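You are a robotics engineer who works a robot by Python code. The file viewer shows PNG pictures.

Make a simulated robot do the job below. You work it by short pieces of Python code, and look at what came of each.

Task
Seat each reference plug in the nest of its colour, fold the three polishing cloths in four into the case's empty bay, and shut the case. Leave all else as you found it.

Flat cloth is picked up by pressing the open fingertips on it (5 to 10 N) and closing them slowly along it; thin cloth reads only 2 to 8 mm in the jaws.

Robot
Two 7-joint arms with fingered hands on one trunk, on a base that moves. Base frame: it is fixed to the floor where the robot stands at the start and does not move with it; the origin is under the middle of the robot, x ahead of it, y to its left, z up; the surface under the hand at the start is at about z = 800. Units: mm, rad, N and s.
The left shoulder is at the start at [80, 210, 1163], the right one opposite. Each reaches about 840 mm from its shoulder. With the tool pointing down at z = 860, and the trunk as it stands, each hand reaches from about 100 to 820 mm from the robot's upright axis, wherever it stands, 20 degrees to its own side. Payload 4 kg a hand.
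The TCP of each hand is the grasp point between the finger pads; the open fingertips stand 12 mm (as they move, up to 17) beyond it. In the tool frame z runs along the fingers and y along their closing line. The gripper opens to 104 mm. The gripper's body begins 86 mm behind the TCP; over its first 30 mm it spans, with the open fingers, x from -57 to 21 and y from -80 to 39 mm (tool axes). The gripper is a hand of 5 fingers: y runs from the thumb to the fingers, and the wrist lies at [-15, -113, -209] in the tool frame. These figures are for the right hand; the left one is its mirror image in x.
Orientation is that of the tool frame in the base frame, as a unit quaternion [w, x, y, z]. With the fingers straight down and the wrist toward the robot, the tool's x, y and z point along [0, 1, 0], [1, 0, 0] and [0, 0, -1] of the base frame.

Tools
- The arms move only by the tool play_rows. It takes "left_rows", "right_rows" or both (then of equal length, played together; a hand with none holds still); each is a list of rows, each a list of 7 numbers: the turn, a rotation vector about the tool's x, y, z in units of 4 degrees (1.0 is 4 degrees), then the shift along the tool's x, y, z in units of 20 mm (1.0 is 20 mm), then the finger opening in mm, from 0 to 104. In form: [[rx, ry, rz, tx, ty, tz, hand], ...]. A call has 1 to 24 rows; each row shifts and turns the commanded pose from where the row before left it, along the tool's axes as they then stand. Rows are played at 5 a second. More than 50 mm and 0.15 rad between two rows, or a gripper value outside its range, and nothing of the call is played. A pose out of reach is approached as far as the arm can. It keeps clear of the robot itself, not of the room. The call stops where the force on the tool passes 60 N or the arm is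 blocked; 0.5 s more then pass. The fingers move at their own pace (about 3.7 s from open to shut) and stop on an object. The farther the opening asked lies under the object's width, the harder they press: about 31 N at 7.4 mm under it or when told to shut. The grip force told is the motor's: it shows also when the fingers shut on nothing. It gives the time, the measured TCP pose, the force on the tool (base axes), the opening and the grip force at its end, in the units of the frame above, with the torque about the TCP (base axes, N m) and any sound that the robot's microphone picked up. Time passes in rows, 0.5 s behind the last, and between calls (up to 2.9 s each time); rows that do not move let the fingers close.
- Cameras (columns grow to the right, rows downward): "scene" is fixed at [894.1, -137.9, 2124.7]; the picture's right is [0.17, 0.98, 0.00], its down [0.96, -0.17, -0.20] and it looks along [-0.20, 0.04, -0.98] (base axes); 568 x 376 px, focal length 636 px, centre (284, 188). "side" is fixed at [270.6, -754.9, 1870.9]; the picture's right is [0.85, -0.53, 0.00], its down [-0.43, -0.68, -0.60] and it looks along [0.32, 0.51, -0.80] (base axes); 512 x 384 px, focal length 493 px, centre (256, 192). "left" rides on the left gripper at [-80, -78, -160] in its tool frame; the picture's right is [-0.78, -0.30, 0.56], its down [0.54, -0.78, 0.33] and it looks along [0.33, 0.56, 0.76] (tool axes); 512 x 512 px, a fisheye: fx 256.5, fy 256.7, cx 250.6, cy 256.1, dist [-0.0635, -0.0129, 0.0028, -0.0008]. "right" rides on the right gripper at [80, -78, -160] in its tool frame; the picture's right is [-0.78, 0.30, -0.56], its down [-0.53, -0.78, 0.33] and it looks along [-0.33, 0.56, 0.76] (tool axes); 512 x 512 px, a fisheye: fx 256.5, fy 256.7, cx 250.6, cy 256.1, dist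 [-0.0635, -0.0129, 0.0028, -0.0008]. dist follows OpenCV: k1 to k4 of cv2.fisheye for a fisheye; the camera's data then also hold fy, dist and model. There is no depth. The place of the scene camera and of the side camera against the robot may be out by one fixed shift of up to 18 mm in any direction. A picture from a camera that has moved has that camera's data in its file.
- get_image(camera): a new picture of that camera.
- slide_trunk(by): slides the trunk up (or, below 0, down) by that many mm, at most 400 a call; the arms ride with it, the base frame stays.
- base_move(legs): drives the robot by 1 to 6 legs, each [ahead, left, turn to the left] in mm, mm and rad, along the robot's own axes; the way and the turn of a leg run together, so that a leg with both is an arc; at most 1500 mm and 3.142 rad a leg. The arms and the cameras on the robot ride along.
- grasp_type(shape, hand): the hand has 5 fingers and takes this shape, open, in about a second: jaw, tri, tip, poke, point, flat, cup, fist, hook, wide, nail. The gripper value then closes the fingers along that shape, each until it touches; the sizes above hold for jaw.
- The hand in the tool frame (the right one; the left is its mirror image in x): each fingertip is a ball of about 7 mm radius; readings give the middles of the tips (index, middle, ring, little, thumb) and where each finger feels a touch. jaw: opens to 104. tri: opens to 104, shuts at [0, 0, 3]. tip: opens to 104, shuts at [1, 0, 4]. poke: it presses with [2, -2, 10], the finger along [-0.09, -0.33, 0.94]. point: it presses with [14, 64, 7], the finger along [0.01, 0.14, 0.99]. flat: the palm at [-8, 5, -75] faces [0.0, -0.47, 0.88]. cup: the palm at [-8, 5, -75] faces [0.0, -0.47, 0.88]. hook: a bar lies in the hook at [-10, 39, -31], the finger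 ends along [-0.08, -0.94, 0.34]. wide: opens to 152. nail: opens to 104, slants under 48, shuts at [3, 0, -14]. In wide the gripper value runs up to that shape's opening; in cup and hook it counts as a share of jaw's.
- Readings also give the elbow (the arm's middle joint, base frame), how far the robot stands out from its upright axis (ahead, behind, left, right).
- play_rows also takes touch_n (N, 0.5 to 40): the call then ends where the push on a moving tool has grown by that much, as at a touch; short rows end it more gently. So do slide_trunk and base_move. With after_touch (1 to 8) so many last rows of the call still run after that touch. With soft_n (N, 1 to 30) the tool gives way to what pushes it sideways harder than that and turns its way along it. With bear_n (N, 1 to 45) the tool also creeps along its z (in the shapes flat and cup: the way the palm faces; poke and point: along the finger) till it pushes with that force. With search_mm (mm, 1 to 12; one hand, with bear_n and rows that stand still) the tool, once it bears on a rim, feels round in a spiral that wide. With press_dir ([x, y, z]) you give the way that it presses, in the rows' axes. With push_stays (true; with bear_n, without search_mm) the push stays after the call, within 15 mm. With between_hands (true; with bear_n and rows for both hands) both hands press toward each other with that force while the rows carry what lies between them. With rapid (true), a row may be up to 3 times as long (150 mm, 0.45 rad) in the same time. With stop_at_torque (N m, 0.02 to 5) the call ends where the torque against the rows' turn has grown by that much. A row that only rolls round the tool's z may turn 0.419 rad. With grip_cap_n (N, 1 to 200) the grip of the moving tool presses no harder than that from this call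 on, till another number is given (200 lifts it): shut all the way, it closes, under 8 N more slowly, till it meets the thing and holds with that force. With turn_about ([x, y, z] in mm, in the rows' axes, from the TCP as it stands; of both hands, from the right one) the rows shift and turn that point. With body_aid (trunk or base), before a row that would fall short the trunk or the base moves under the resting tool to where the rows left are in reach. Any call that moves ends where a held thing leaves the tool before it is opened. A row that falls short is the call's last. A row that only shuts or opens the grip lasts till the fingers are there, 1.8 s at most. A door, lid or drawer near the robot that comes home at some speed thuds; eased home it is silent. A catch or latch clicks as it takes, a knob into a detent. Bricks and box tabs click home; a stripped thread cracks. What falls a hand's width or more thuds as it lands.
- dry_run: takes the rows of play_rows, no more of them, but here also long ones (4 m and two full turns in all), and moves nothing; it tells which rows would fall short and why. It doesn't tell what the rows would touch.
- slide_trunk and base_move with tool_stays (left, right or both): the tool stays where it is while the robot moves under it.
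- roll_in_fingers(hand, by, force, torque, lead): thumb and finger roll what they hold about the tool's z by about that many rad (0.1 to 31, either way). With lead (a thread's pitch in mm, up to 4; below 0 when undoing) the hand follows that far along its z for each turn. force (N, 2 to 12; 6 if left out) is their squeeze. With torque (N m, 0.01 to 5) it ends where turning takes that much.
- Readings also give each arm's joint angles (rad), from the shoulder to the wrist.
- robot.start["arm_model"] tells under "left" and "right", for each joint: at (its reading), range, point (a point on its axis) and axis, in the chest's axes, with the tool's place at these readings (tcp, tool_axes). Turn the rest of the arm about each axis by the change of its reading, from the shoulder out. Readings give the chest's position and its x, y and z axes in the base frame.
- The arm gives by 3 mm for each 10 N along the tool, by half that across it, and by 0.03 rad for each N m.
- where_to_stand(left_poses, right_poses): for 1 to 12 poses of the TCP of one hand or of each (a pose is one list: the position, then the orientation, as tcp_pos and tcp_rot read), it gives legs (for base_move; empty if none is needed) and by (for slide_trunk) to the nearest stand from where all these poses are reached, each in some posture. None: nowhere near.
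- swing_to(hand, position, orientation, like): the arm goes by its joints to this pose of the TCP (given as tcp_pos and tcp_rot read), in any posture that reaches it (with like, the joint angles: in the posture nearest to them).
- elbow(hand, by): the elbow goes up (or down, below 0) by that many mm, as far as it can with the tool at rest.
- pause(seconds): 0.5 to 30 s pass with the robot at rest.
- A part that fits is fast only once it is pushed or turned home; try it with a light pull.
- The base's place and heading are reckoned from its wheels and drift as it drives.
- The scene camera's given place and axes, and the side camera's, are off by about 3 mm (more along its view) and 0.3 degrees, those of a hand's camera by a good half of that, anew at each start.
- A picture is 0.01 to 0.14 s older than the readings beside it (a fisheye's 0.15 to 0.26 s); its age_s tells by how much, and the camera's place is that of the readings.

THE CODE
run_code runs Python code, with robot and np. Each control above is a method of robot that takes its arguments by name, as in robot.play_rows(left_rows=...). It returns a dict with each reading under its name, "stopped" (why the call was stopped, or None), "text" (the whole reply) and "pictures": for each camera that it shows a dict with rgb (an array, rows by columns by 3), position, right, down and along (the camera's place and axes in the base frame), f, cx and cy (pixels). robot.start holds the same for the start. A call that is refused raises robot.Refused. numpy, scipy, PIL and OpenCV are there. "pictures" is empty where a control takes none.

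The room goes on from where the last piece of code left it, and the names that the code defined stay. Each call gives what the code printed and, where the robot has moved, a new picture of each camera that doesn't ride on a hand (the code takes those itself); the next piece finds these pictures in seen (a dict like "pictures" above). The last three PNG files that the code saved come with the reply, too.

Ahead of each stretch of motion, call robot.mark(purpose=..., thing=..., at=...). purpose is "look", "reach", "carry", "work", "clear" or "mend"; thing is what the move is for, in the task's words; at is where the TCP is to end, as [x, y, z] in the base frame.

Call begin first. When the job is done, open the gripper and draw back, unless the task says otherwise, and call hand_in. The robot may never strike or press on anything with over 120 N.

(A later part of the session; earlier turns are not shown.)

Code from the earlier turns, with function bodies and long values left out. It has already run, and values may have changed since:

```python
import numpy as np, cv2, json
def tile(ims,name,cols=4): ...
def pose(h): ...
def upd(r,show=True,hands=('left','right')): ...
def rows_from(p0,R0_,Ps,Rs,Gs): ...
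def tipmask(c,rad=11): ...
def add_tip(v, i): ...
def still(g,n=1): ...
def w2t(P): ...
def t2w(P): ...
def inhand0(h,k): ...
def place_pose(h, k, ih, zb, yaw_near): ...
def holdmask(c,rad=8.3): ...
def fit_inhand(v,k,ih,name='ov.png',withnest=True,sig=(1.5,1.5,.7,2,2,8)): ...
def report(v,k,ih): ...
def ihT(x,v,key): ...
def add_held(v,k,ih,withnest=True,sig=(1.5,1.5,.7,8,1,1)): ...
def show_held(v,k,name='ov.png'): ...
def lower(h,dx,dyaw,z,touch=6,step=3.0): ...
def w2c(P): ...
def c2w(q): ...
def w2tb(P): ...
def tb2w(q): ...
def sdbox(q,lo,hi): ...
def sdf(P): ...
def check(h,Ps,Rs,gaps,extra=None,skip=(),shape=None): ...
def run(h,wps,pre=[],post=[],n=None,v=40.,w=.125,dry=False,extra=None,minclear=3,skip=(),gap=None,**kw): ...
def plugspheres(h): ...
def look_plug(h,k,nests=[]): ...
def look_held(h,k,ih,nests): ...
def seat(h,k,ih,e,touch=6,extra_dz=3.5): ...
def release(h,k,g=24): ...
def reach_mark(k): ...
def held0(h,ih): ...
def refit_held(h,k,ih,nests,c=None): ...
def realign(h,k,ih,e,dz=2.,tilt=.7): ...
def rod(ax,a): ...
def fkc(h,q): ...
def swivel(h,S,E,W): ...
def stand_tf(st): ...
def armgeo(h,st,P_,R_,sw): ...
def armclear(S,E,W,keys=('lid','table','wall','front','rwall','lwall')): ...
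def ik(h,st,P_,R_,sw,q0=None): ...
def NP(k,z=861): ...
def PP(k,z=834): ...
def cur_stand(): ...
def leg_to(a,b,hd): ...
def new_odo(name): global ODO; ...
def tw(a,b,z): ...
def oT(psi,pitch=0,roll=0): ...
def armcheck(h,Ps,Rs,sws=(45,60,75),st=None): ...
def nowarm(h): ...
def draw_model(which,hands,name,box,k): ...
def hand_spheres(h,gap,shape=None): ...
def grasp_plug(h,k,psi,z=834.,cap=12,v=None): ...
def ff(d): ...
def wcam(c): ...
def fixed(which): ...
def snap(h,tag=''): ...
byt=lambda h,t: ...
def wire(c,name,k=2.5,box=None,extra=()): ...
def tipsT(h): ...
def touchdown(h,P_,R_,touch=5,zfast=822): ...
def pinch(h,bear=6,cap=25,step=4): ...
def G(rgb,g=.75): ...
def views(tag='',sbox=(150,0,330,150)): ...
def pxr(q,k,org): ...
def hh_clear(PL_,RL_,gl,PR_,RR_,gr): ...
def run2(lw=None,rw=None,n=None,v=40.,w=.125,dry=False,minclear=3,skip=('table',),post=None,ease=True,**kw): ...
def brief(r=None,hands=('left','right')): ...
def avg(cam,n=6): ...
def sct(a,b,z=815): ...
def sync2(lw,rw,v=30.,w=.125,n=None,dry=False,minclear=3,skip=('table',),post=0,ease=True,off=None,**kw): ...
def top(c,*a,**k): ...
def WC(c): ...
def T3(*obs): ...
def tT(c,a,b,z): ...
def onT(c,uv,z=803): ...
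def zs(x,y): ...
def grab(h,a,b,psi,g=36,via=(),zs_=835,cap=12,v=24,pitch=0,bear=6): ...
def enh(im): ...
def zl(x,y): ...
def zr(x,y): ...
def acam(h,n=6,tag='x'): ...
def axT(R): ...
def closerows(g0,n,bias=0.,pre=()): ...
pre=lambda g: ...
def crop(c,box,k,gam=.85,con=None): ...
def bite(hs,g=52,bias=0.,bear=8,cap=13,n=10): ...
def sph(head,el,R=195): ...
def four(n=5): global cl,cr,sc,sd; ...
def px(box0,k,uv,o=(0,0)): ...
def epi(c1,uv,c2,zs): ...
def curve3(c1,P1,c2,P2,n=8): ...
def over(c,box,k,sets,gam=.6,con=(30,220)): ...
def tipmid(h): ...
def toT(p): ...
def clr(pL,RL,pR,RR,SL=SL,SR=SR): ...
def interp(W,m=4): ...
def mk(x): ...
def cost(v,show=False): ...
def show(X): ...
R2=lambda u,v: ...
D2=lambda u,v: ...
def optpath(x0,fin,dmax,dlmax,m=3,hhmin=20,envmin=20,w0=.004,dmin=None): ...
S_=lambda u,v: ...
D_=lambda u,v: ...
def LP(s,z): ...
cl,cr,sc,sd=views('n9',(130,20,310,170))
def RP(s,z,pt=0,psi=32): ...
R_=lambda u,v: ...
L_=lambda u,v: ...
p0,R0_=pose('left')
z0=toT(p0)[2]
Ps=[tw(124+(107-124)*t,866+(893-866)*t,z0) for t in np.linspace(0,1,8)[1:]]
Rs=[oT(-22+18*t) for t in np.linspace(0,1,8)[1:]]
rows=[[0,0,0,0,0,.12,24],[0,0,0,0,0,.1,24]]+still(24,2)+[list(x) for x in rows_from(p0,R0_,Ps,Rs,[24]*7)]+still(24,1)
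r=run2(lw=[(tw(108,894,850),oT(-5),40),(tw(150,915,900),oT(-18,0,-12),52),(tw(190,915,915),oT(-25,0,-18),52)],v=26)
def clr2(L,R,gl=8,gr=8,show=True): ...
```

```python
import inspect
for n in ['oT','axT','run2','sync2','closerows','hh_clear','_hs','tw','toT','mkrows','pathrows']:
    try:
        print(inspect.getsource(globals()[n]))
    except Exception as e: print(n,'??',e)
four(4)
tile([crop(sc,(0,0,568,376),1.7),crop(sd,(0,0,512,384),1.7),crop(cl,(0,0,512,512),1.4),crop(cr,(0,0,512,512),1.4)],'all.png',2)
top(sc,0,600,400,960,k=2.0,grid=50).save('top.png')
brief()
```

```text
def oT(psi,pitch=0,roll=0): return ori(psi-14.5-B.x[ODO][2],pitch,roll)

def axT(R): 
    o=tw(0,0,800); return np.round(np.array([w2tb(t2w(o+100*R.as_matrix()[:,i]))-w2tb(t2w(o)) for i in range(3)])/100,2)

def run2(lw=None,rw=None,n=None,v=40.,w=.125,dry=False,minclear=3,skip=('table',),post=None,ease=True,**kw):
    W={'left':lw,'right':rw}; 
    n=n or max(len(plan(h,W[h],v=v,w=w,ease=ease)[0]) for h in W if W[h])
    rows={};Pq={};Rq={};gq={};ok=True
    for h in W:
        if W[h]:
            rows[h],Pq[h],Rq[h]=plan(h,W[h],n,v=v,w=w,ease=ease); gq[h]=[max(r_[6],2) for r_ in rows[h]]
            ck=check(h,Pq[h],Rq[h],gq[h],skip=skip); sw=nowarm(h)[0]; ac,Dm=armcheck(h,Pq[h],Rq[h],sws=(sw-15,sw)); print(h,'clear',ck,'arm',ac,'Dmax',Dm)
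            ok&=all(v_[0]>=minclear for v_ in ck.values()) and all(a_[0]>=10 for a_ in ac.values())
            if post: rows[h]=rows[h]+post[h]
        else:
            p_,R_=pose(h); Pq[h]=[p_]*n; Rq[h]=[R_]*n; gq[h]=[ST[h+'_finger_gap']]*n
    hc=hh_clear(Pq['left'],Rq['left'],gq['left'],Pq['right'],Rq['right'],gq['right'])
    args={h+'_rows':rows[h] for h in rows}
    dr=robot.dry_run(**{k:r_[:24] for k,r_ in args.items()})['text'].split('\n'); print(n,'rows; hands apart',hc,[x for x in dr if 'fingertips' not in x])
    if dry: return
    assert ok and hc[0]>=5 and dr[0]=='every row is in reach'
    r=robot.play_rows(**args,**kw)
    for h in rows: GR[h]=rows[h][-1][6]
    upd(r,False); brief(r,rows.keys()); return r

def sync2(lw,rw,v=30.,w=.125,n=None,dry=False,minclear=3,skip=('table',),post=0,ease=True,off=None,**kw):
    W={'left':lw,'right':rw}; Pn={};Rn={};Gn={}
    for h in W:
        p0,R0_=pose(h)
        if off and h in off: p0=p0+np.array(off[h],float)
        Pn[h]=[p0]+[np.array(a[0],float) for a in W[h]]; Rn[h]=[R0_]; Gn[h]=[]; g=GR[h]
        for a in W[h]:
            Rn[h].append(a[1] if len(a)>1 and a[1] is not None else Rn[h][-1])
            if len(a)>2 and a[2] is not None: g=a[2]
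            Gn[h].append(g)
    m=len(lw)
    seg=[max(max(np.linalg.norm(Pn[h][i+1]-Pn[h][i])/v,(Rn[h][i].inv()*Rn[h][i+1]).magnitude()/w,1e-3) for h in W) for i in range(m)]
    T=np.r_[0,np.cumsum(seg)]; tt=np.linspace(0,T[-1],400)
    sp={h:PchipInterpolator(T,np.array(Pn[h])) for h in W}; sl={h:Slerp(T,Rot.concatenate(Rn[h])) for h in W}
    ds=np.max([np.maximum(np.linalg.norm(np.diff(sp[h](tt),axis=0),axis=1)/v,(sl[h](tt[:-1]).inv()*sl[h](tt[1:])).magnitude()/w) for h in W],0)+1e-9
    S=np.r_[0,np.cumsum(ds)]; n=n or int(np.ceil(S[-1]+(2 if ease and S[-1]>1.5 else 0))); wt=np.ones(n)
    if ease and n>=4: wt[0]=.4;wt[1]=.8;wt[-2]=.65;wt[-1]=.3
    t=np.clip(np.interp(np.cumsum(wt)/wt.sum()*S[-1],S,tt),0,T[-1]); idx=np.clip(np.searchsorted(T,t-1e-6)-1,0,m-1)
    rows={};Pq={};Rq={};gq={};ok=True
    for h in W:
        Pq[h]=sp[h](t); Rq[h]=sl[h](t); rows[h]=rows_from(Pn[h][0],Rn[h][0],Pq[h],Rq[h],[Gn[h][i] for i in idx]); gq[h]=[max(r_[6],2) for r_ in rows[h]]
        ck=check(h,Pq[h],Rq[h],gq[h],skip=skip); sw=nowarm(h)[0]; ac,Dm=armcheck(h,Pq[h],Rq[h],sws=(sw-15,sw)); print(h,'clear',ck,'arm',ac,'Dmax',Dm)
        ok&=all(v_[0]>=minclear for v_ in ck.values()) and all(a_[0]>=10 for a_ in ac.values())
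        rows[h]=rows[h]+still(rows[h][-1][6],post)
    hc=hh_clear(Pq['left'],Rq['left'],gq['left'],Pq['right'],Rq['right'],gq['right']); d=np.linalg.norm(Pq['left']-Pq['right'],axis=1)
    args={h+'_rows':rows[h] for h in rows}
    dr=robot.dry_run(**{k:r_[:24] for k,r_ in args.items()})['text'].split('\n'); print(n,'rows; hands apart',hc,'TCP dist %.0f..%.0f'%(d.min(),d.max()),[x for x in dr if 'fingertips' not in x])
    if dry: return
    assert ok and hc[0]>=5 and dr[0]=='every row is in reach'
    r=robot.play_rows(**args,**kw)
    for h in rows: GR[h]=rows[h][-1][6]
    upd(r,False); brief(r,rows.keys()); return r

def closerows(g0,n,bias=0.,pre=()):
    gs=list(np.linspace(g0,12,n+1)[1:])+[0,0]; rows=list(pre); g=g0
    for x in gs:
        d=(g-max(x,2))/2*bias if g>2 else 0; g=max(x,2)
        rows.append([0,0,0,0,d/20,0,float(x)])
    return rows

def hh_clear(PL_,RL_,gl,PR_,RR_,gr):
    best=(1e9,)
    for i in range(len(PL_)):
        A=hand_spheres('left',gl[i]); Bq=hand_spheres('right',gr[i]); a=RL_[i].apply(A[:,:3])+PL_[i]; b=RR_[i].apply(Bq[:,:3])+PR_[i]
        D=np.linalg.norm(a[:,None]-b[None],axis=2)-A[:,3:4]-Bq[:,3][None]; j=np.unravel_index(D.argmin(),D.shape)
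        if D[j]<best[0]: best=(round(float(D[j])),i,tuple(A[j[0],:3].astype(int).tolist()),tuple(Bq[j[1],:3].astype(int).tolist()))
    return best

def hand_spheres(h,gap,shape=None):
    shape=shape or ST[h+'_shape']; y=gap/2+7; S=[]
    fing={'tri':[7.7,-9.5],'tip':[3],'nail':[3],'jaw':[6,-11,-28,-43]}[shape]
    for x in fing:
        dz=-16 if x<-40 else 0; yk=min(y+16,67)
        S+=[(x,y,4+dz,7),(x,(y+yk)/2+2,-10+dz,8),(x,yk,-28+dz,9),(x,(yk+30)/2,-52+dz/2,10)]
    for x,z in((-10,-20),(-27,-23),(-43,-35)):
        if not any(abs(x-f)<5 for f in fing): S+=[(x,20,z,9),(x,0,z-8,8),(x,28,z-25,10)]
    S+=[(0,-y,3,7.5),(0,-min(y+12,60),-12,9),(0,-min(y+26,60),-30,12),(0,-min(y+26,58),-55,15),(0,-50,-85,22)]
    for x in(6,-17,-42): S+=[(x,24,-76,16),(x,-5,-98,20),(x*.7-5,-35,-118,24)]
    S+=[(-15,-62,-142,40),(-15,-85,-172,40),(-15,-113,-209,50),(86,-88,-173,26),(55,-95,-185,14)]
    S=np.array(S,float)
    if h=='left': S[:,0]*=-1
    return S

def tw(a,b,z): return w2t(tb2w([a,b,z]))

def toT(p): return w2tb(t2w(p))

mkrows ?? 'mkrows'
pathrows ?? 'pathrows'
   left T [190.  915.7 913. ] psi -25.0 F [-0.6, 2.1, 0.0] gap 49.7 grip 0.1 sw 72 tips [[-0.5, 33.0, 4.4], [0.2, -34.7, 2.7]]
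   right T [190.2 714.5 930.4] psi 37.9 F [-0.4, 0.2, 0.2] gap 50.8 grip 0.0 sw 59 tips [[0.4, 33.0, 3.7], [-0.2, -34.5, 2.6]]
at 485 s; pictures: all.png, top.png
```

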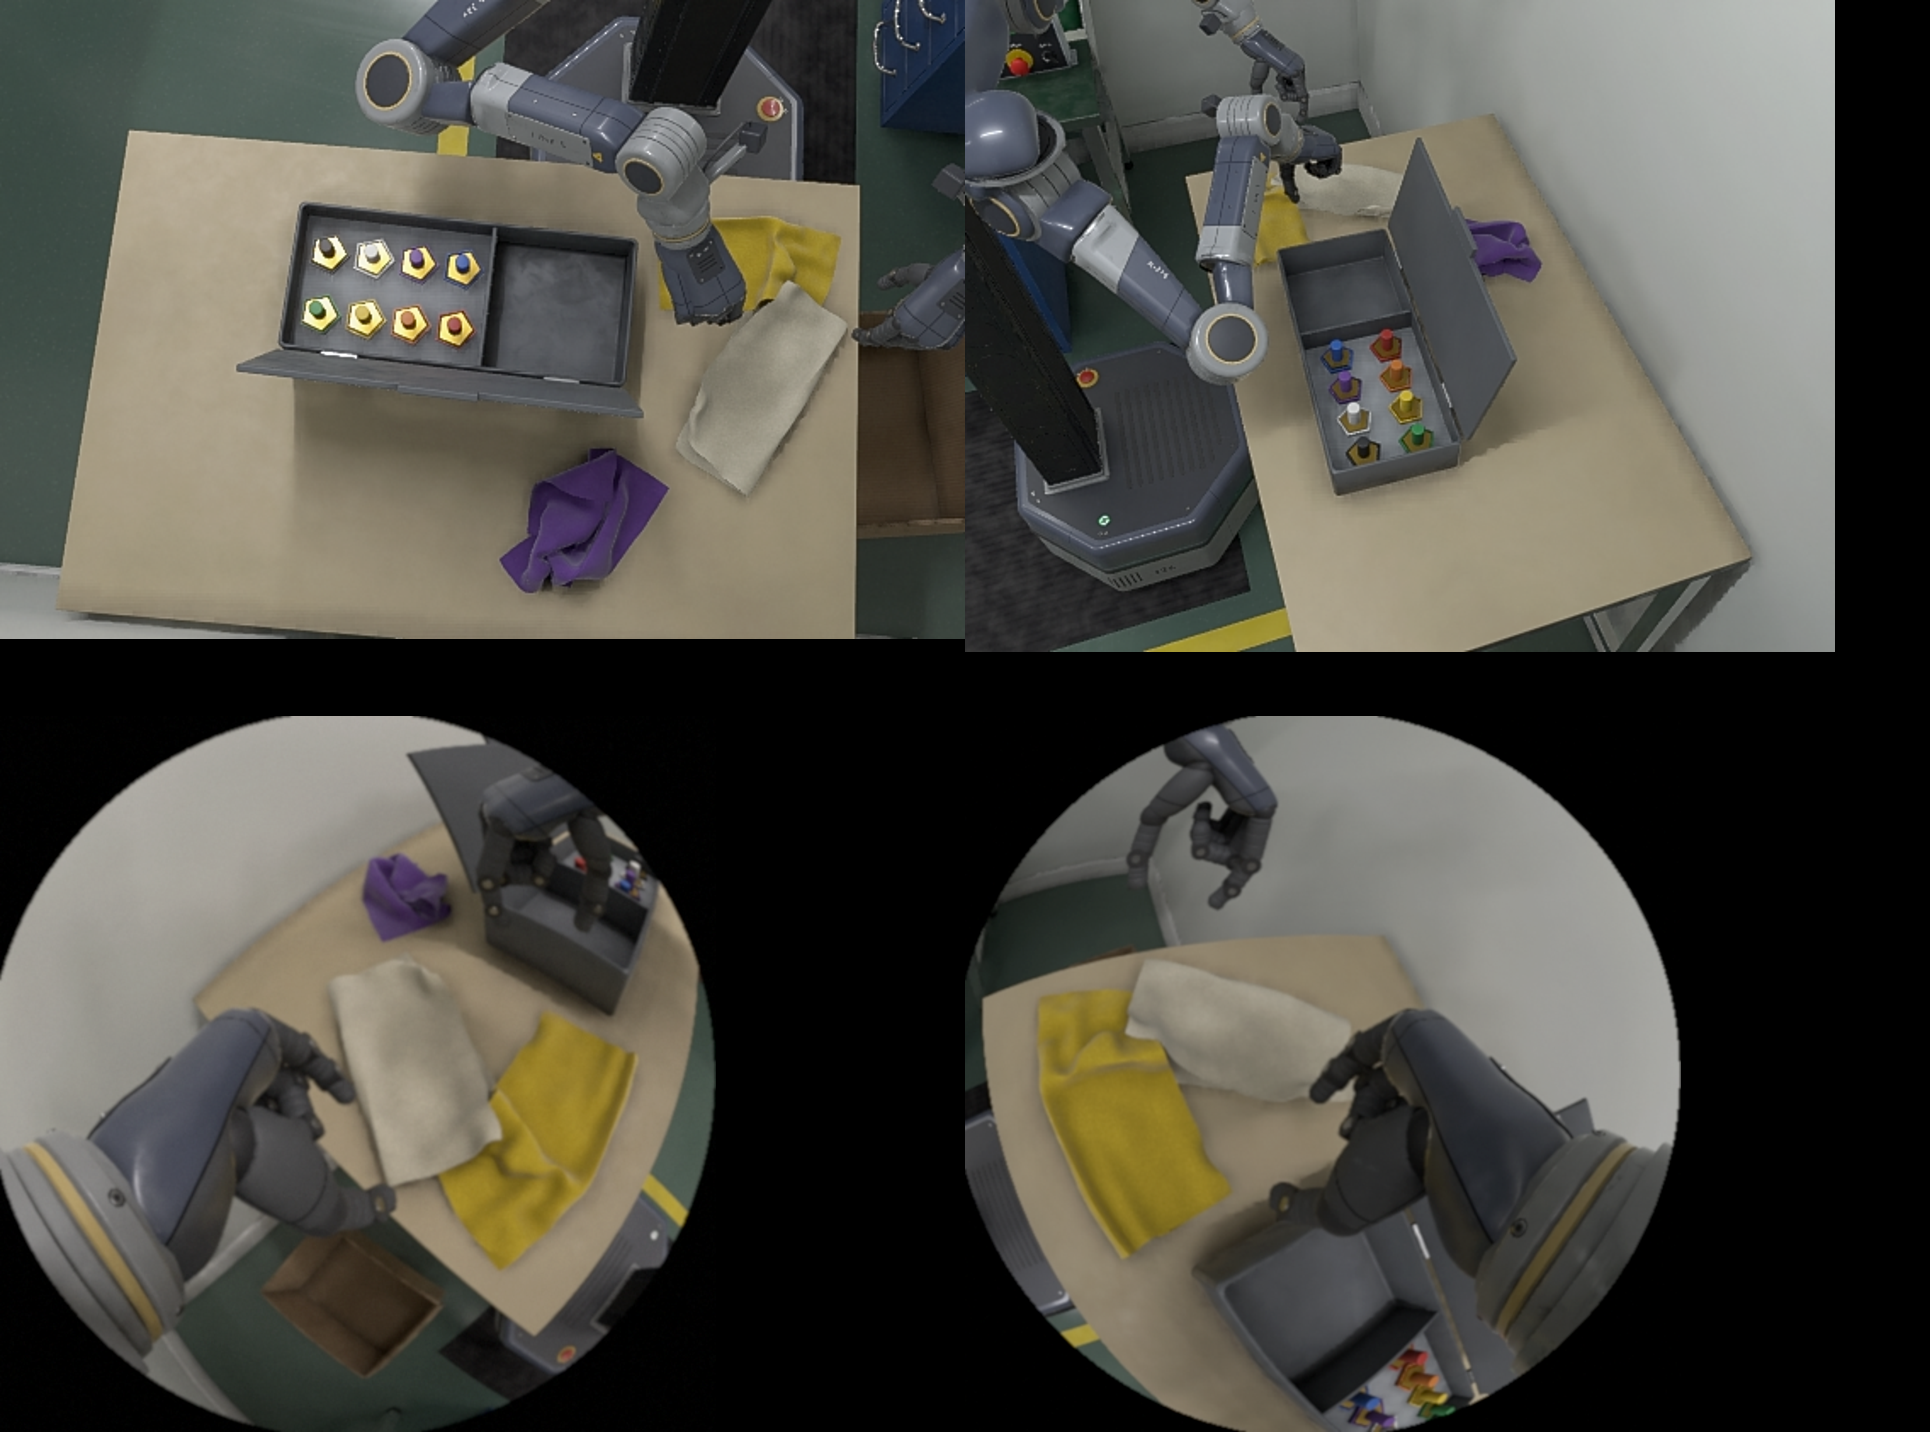

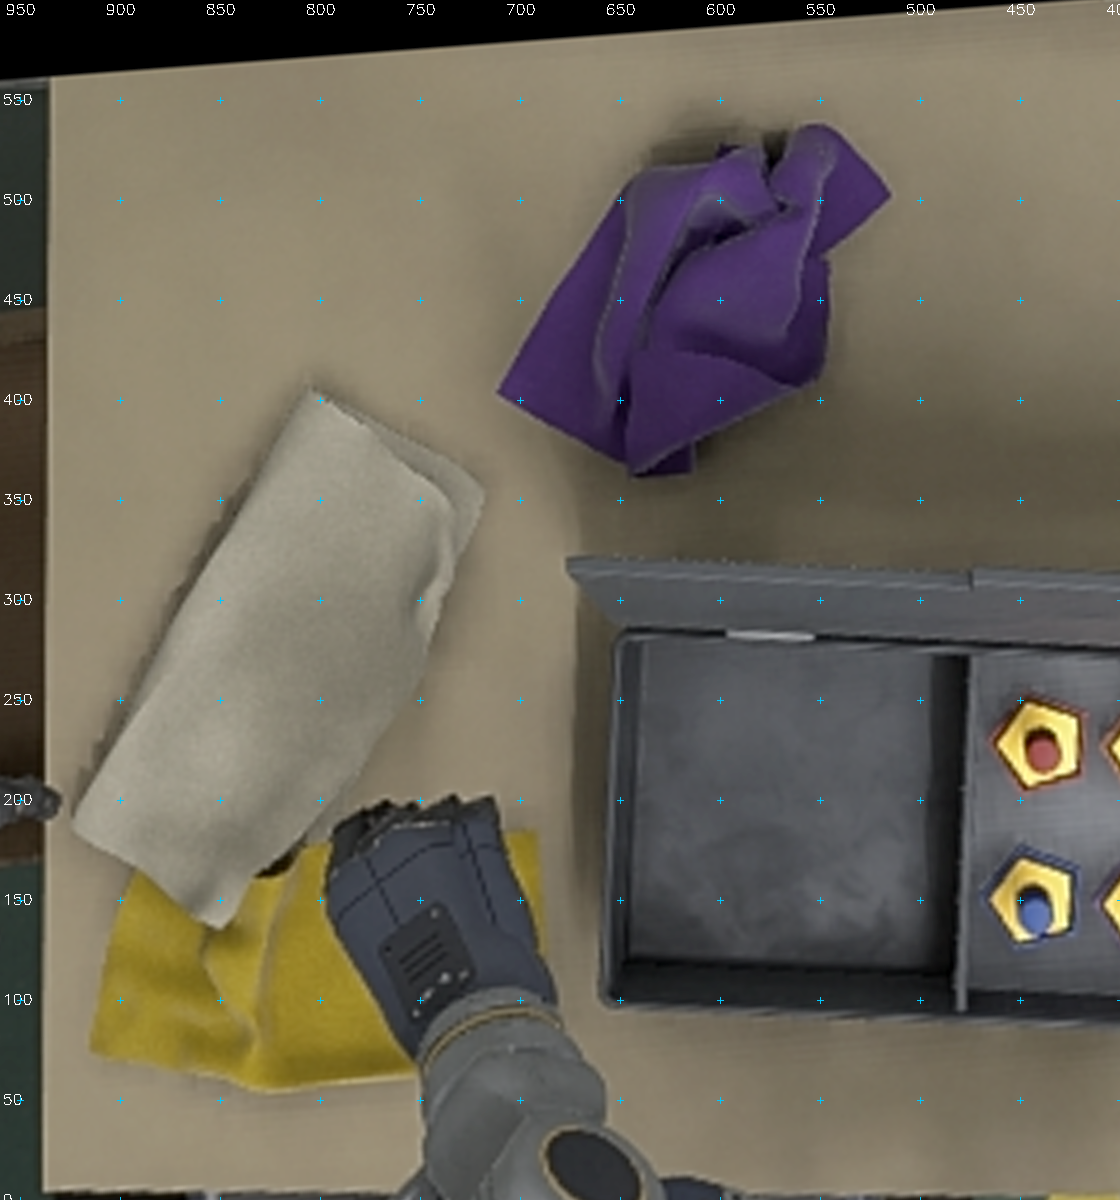

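```python
for L,R in [((286,811,820,-29,0,-15),(112,800,820,93,0,0)),
            ((215,842,905,-25,0,-20),(112,820,812,90,15,0)),
            ((195,860,1030,-15,0,-15),(112,820,925,90,15,0)),
            ((225,770,1095,-10,10,-10),(145,720,995,90,15,0)),
            ((262,675,1030,-8,10,-10),(178,622,925,90,15,0)),
            ((262,630,985,-5,10,-10),(178,570,885,90,15,0)),
            ((262,595,960,0,10,-10),(178,535,862,90,15,0)),
            ((262,595,960,0,10,-10),(178,530,862,90,10,0)),
            ((160,580,868,0,10,-5),(100,450,1000,70,15,0)),
            ((155,580,865,0,5,0),(100,450,1000,70,15,0)),
            ]:
    print(L,R); clr2(L,R)
clr2((262,595,960,0,10,-10),(178,535,866,90,15,0),gr=30)
ims=[top(cr,20,440,660,940,z=806,k=2.2,grid=50),top(cl,20,440,660,940,z=806,k=2.2,grid=50),top(sc,20,440,660,940,z=806,k=2.2,grid=50)]
tile(ims,'t.png',3)
```

```text
(286, 811, 820, -29, 0, -15) (112, 800, 820, 93, 0, 0)
hh 46 ((-86, -88, -173), (-15, -62, -142)) L {} R {}
(215, 842, 905, -25, 0, -20) (112, 820, 812, 90, 15, 0)
hh 33 ((0, -11, 3), (-42, 24, -76)) L {} R {}
(195, 860, 1030, -15, 0, -15) (112, 820, 925, 90, 15, 0)
hh 30 ((0, -11, 3), (-42, 24, -76)) L {} R {}
(225, 770, 1095, -10, 10, -10) (145, 720, 995, 90, 15, 0)
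hh 34 ((0, -11, 3), (-42, 24, -76)) L {} R {}
(262, 675, 1030, -8, 10, -10) (178, 622, 925, 90, 15, 0)
hh 40 ((0, -11, 3), (-42, 24, -76)) L {} R {}
(262, 630, 985, -5, 10, -10) (178, 570, 885, 90, 15, 0)
hh 43 ((0, -11, 3), (-42, 24, -76)) L {} R {}
(262, 595, 960, 0, 10, -10) (178, 535, 862, 90, 15, 0)
hh 41 ((0, -23, -12), (-42, 24, -76)) L {} R {'div': 7.4}
(262, 595, 960, 0, 10, -10) (178, 530, 862, 90, 10, 0)
hh 40 ((0, -23, -12), (-42, 24, -76)) L {} R {'div': 9.0}
(160, 580, 868, 0, 10, -5) (100, 450, 1000, 70, 15, 0)
hh 39 ((-86, -88, -173), (3, 27, -28)) L {'front': 7.9, 'lwall': 27.4} R {}
(155, 580, 865, 0, 5, 0) (100, 450, 1000, 70, 15, 0)
hh 22 ((-86, -88, -173), (3, 27, -28)) L {'front': 3.7, 'lwall': 28.5} R {}
hh 40 ((0, -23, -12), (-42, 24, -76)) L {} R {'div': 4.6}
at 485 s; pictures: t.png
```

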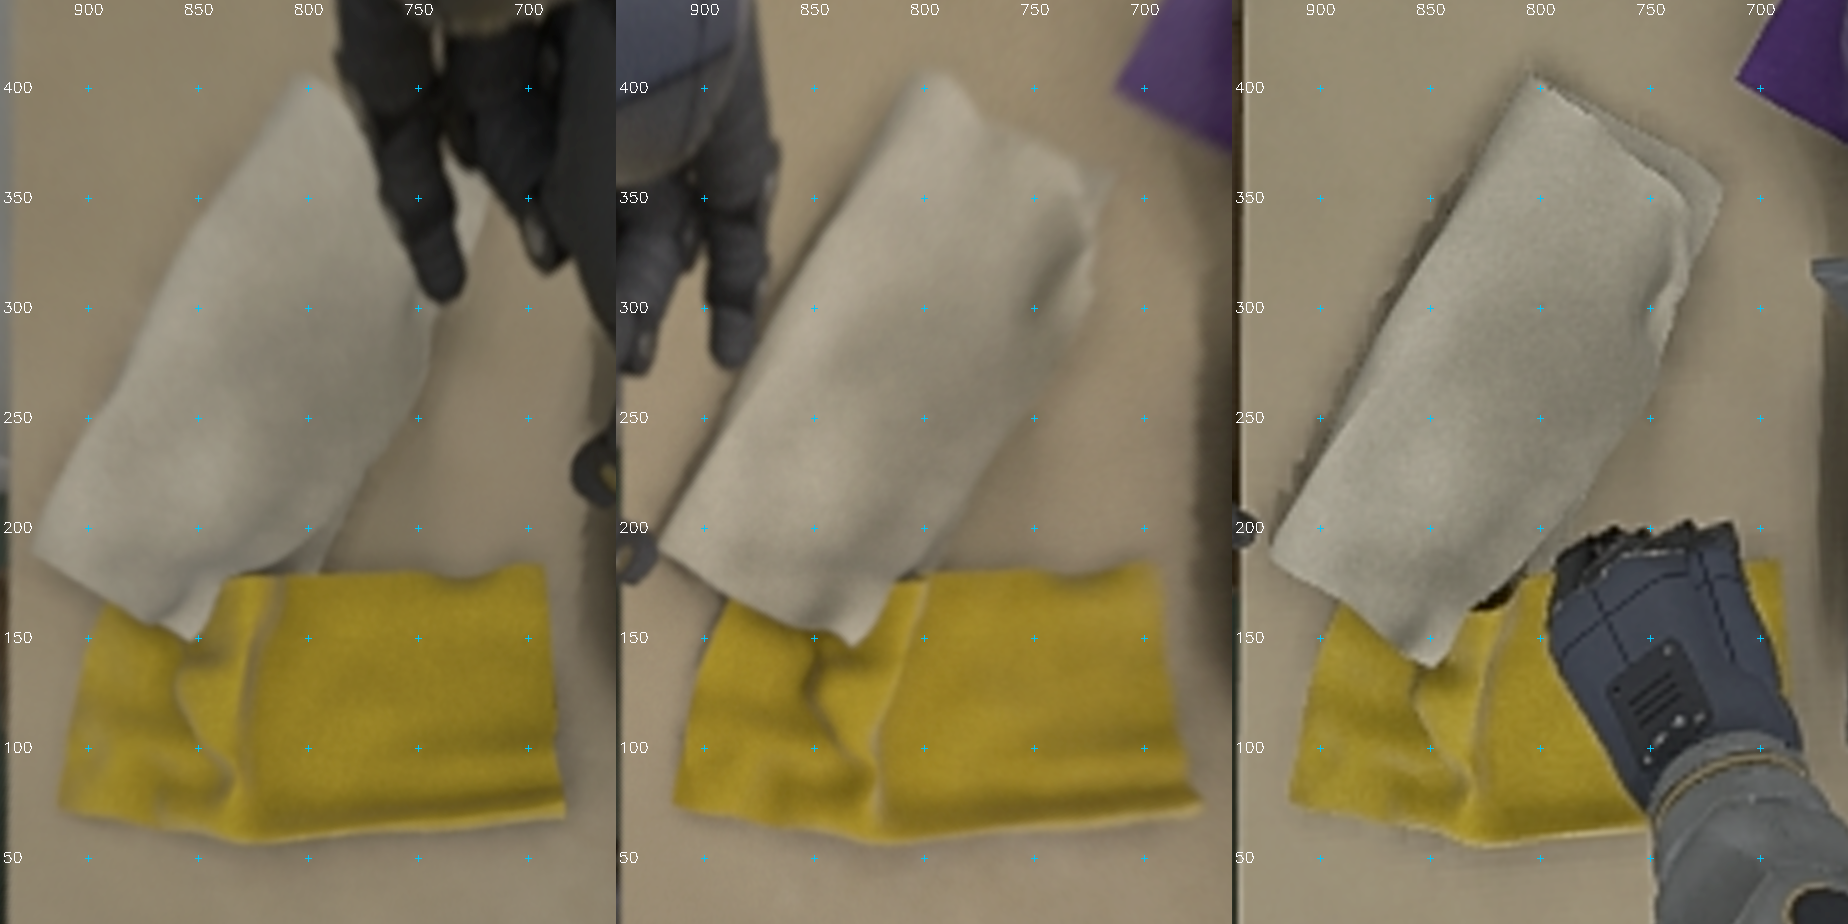

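```python
lw=[(tw(255,845,880),oT(-28,0,-15),52),(tw(284,811,840),oT(-29,0,-12),52),(tw(285,810,821),oT(-29,0,-12),52)]
rw=[(tw(135,775,885),oT(78),52),(tw(114,800,842),oT(92),52),(tw(113,801,821),oT(93),52)]
sync2(lw,rw,dry=True)
robot.mark(purpose='reach',thing='white and yellow polishing cloths',at=[float(x) for x in t2w(tw(285,810,821))] if False else [float(x) for x in tw(285,810,821)])
r=sync2(lw,rw)
four(3)
print(tipsT('left')[[0,4]],tipsT('right')[[0,4]])
tile([crop(cl,(60,60,480,480),2.2),crop(cr,(60,60,480,480),2.2)],'h.png',2)
```

```text
left clear {} arm {57: (174.0, 'table', 10), 72: (174.0, 'table', 10)} Dmax 423
right clear {} arm {44: (81.0, 'table', 10), 59: (91.0, 'front', 10)} Dmax 361
11 rows; hands apart (33, 9, (-86, -88, -173), (-15, -62, -142)) TCP dist 137..195 ['every row is in reach']
left clear {} arm {57: (174.0, 'table', 10), 72: (174.0, 'table', 10)} Dmax 423
right clear {} arm {44: (81.0, 'table', 10), 59: (91.0, 'front', 10)} Dmax 361
11 rows; hands apart (33, 9, (-86, -88, -173), (-15, -62, -142)) TCP dist 137..195 ['every row is in reach']
t 488.0 stopped None []
   left T [284.5 810.3 820. ] psi -29.0 F [0.3, 2.8, 1.1] gap 49.7 grip 0.1 sw 74 tips [[-0.5, 33.0, 4.4], [0.2, -34.7, 2.7]]
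   right T [112.6 801.6 820.7] psi 93.1 F [-0.8, 0.4, 1.4] gap 50.8 grip 0.0 sw 60 tips [[0.4, 33.0, 3.7], [-0.2, -34.5, 2.6]]
[[312.67 793.07 815.66]
 [253.95 826.76 817.46]] [[110.44 834.53 817.14]
 [114.68 767.16 817.96]]
at 488 s; pictures: scene, side, h.png
```

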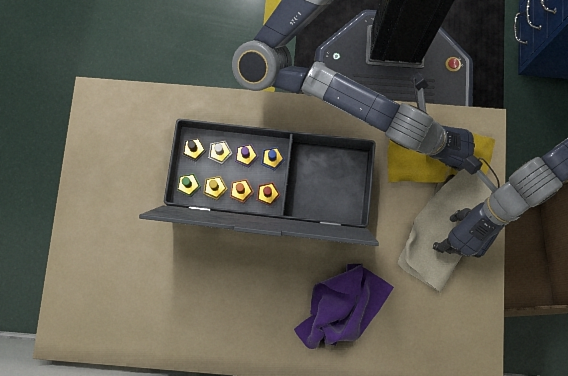

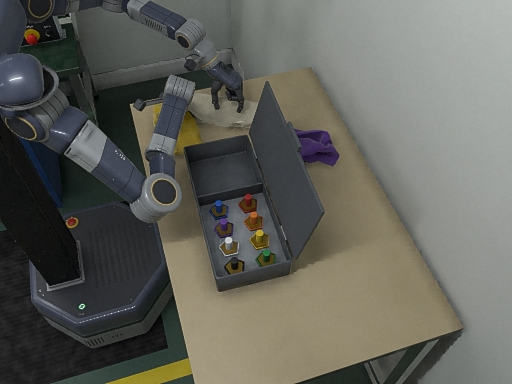

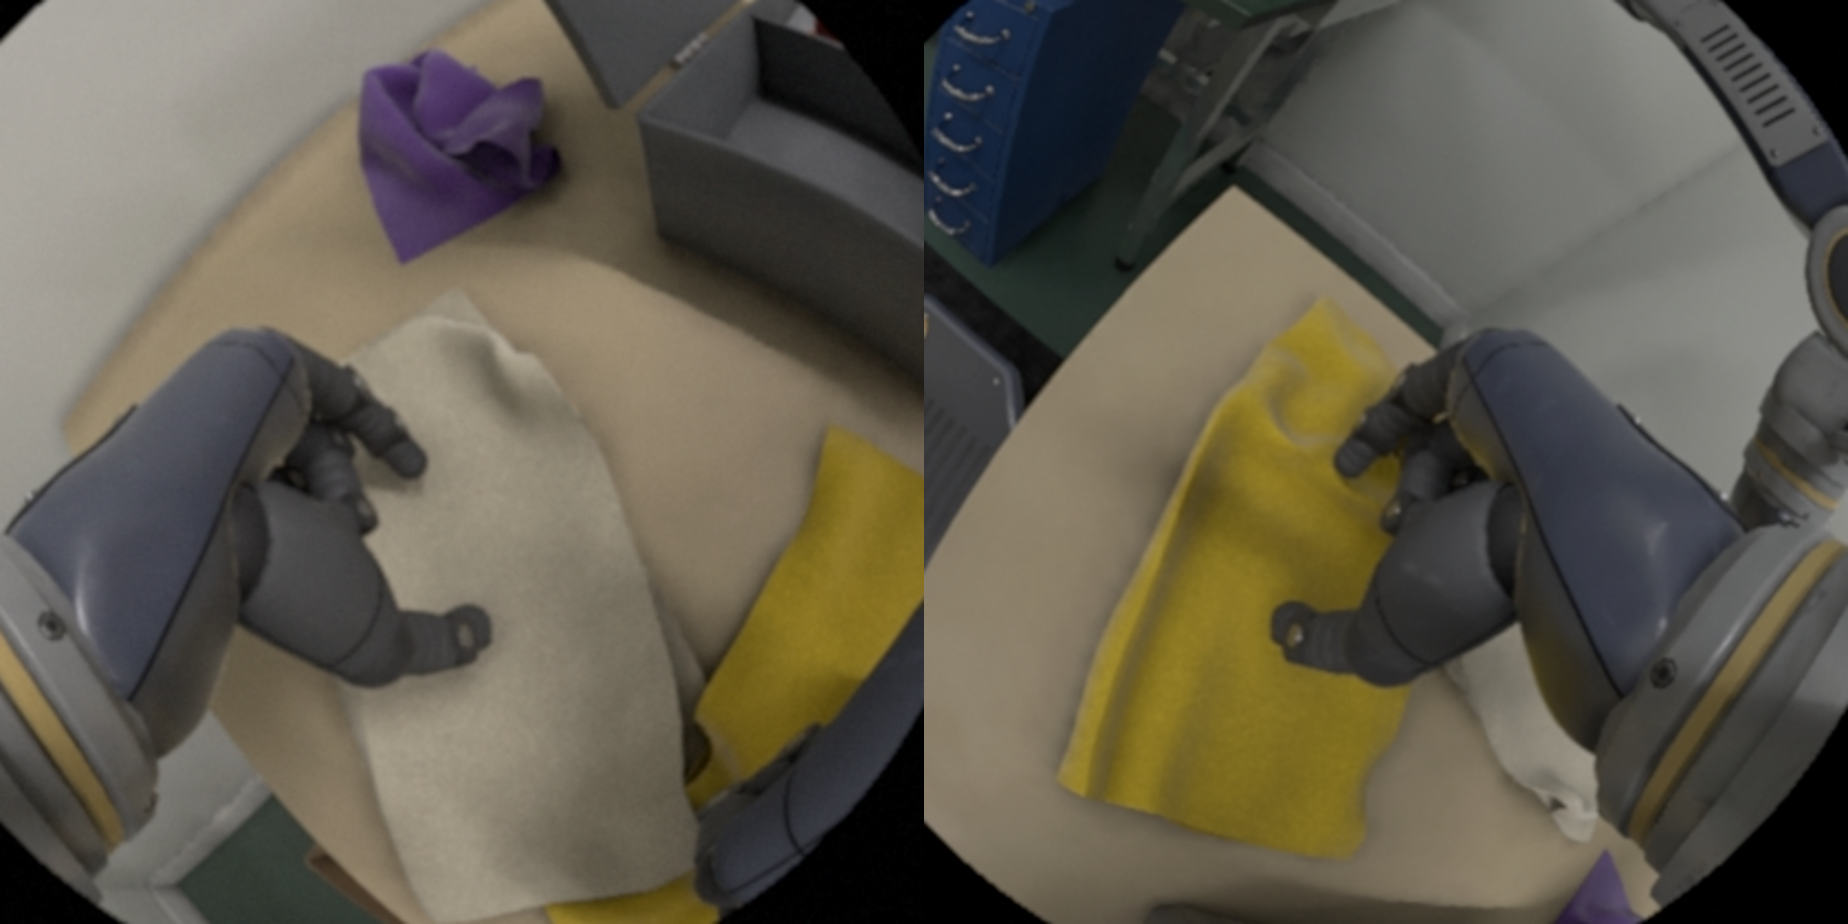

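```python
clr2((263,822,812,-29,0,-12),(112,821,812,93,0,0))
clr2((274,816,812,-29,0,-12),(112,811,812,93,0,0),30,30)
pL,RL=pose('left');pR,RR=pose('right')
hc=hh_clear([tw(263,822,812)],[RL],[8],[tw(112,821,812)],[RR],[8]); assert hc[0]>12
robot.mark(purpose='work',thing='pinch the middles of the white and yellow cloths',at=[float(x) for x in tw(263,822,812)])
r=bite(['left','right'],g=52,bias={'left':-1,'right':.8},bear=8,cap=13)
four(3)
for h in('left','right'):
    t=tipsT(h)[[0,4]]; print(h,t,np.linalg.norm(t[0]-t[1]))
tile([crop(cl,(60,60,480,480),2.2),crop(cr,(60,60,480,480),2.2)],'h.png',2)
```

```text
hh 18 ((-86, -88, -173), (-15, -62, -142)) L {} R {}
hh 25 ((-86, -88, -173), (-15, -62, -142)) L {} R {}
t 491.7 stopped None []
   left T [262.5 818.9 810.6] psi -28.9 F [0.9, -0.3, 8.9] gap 14.8 grip 13.7 sw 72 tips [[-2.2, 9.9, 1.6], [-0.7, -7.3, 0.9]]
   right T [111.4 821.2 810.8] psi 93.0 F [-2.2, -2.2, 10.7] gap 13.0 grip 13.0 sw 59 tips [[2.2, 9.1, 1.9], [0.9, -7.0, 1.6]]
left [[270.   811.9  809.53]
 [255.72 821.63 809.83]] 17.279467584390318
right [[108.74 830.17 808.95]
 [110.87 814.15 809.15]] 16.155184926208598
at 492 s; pictures: scene, side, h.png
```

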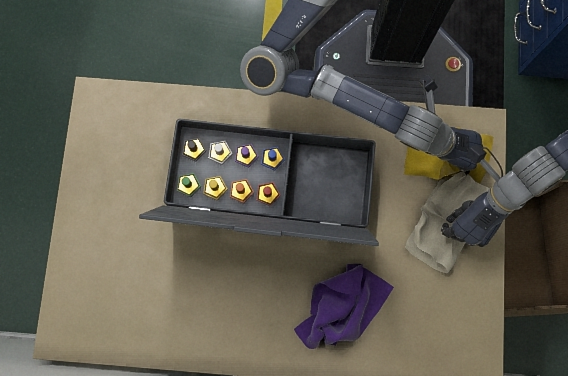

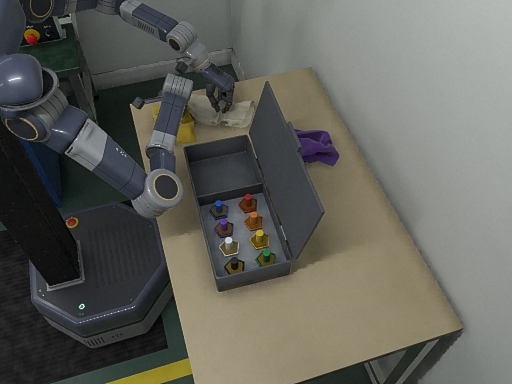

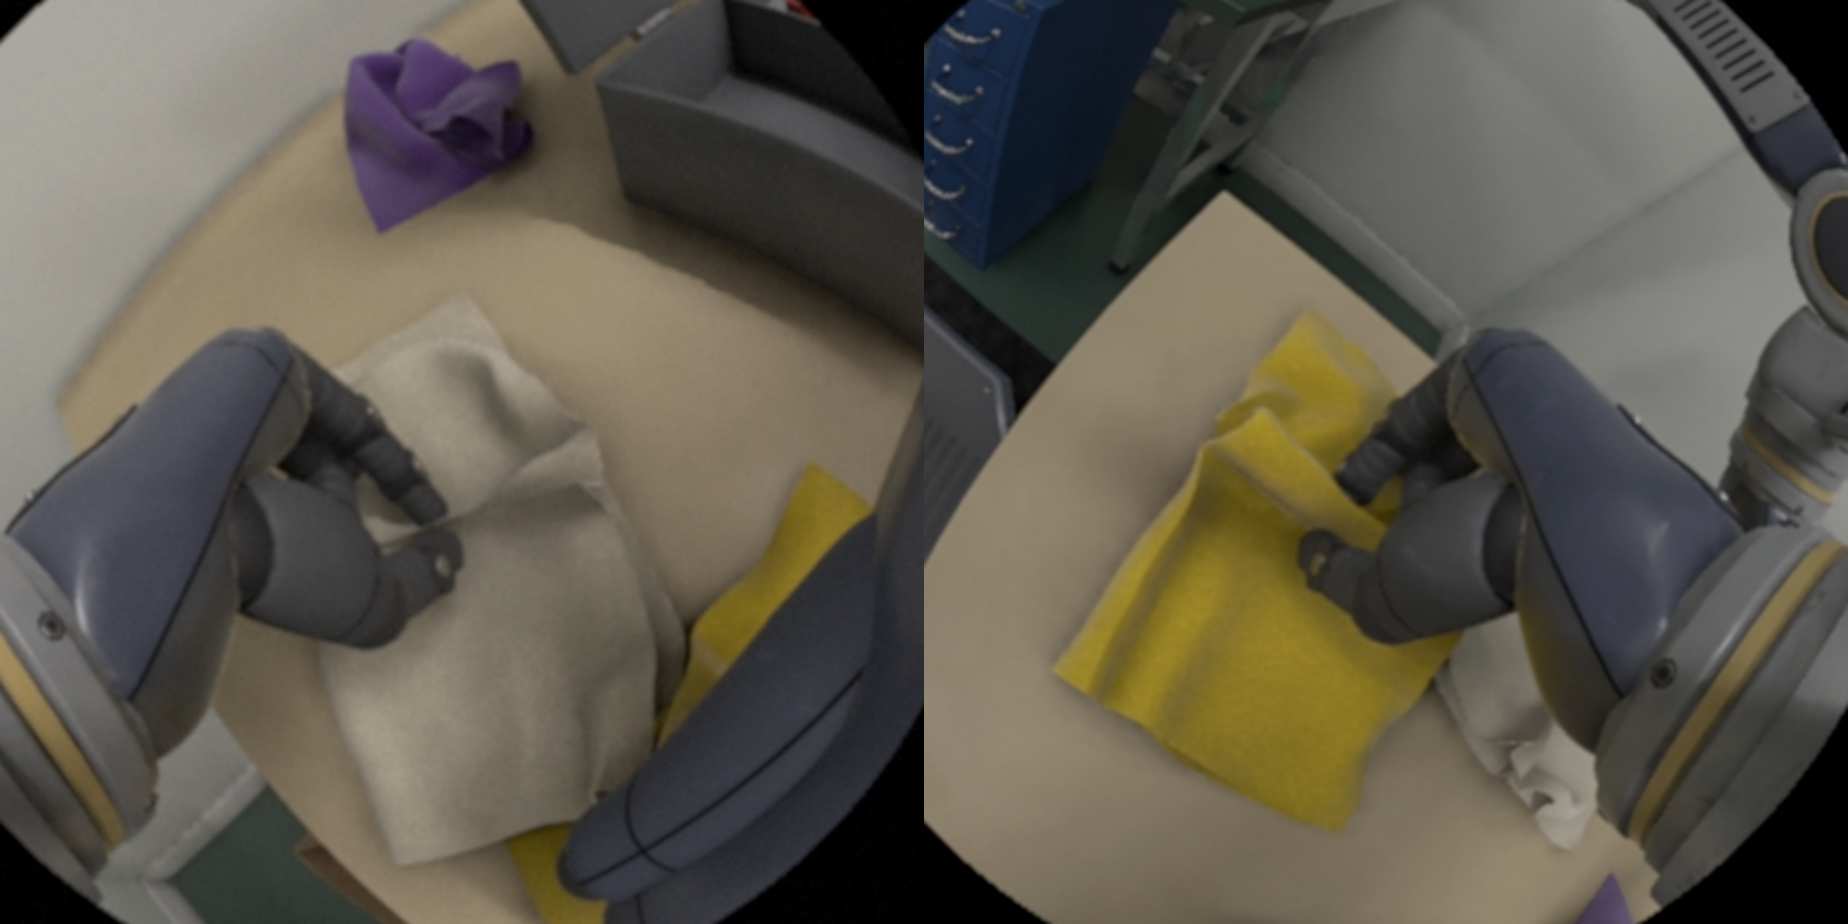

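```python
four(8)
tile([crop(cl,(190,170,400,400),4.4,gam=.9,con=(20,200)),crop(cr,(110,180,470,460),2.7,gam=.8,con=(20,220))],'h.png',2)
tile([crop(sd,(150,80,270,160),8),crop(sc,(390,115,520,285),5)],'f.png',2)
```

```text
at 492 s; pictures: h.png, f.png
```

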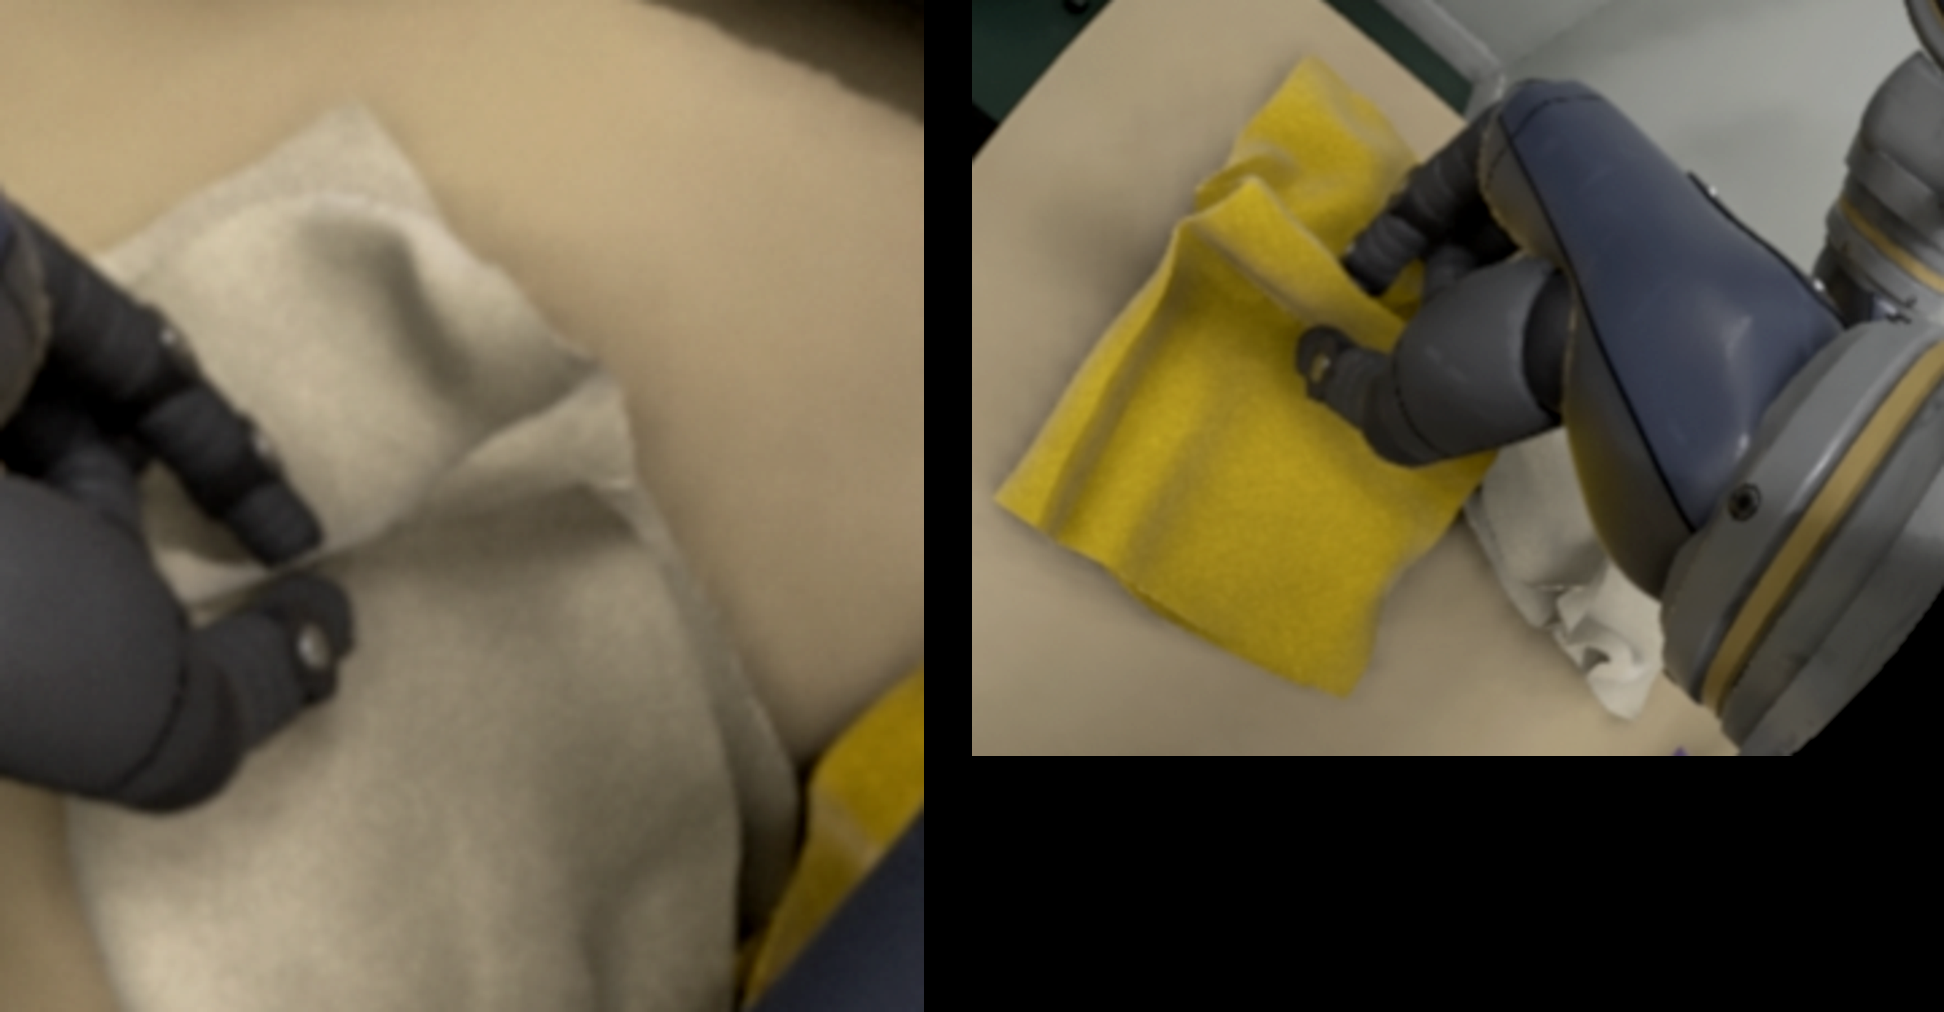

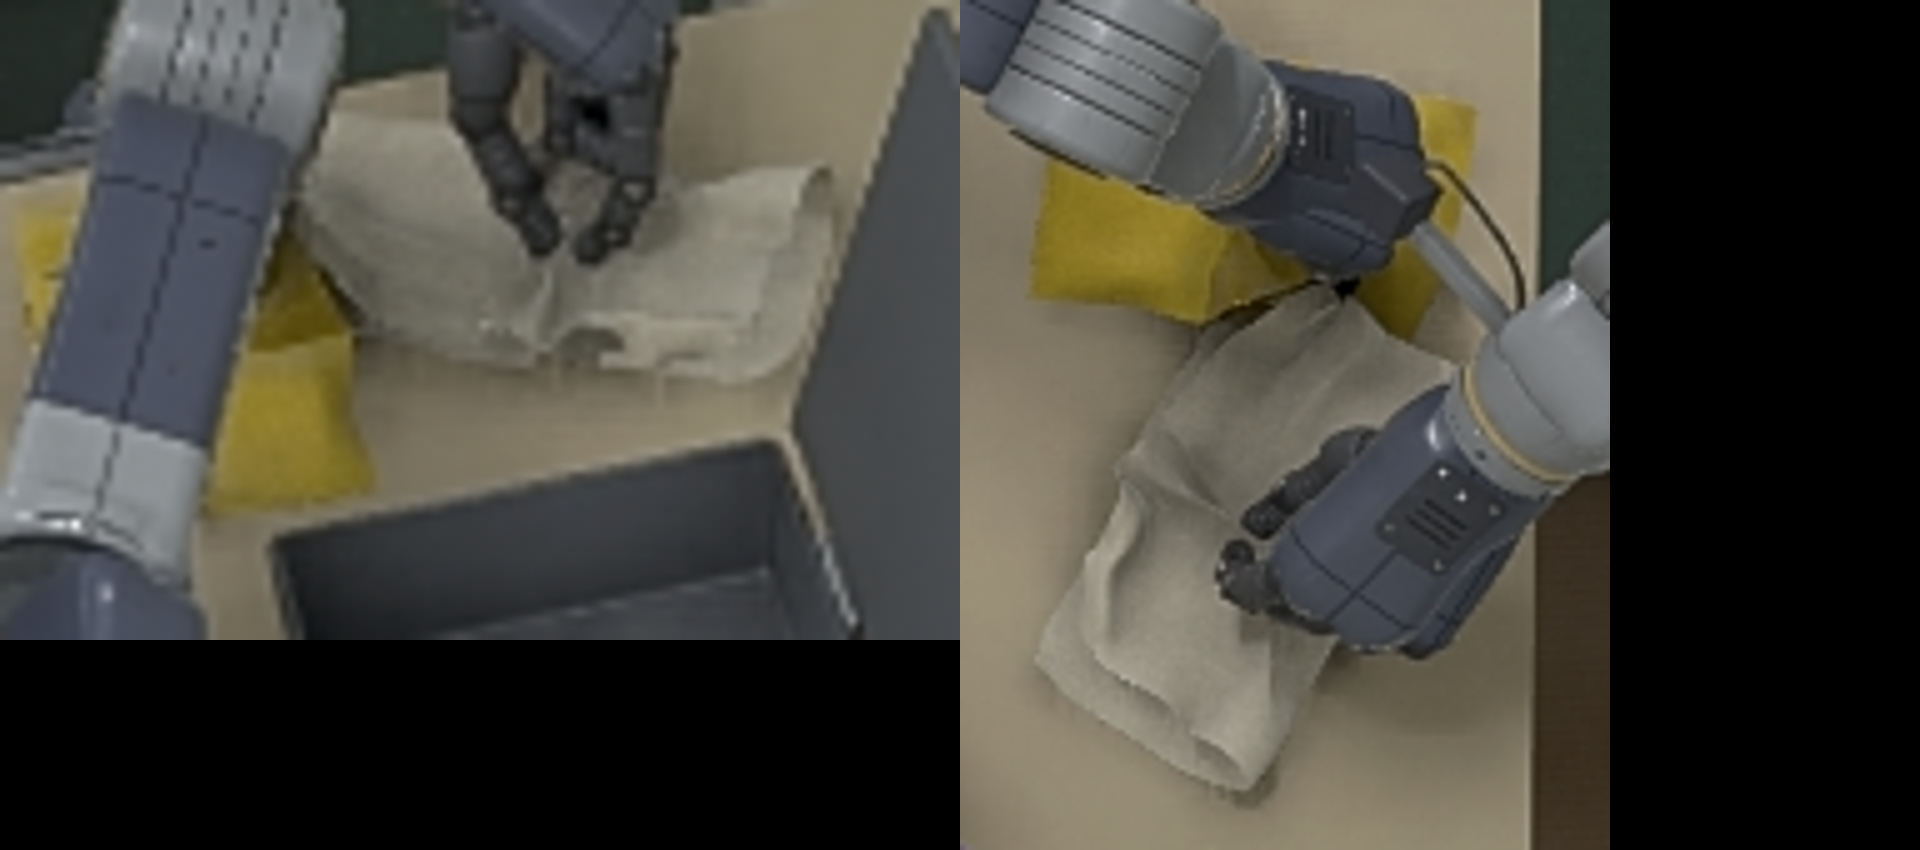

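```python
ims=[top(cr,20,440,660,940,z=804,k=2.2,grid=50),top(cl,20,440,660,940,z=804,k=2.2,grid=50),top(sc,20,440,660,940,z=804,k=2.2,grid=50)]
tile(ims,'t.png',3)
tile([crop(cr,(300,340,420,460),8,gam=.8,con=(20,230)),crop(sd,(185,95,260,135),12,con=(60,220))],'h.png',2)
```

```text
at 492 s; pictures: t.png, h.png
```

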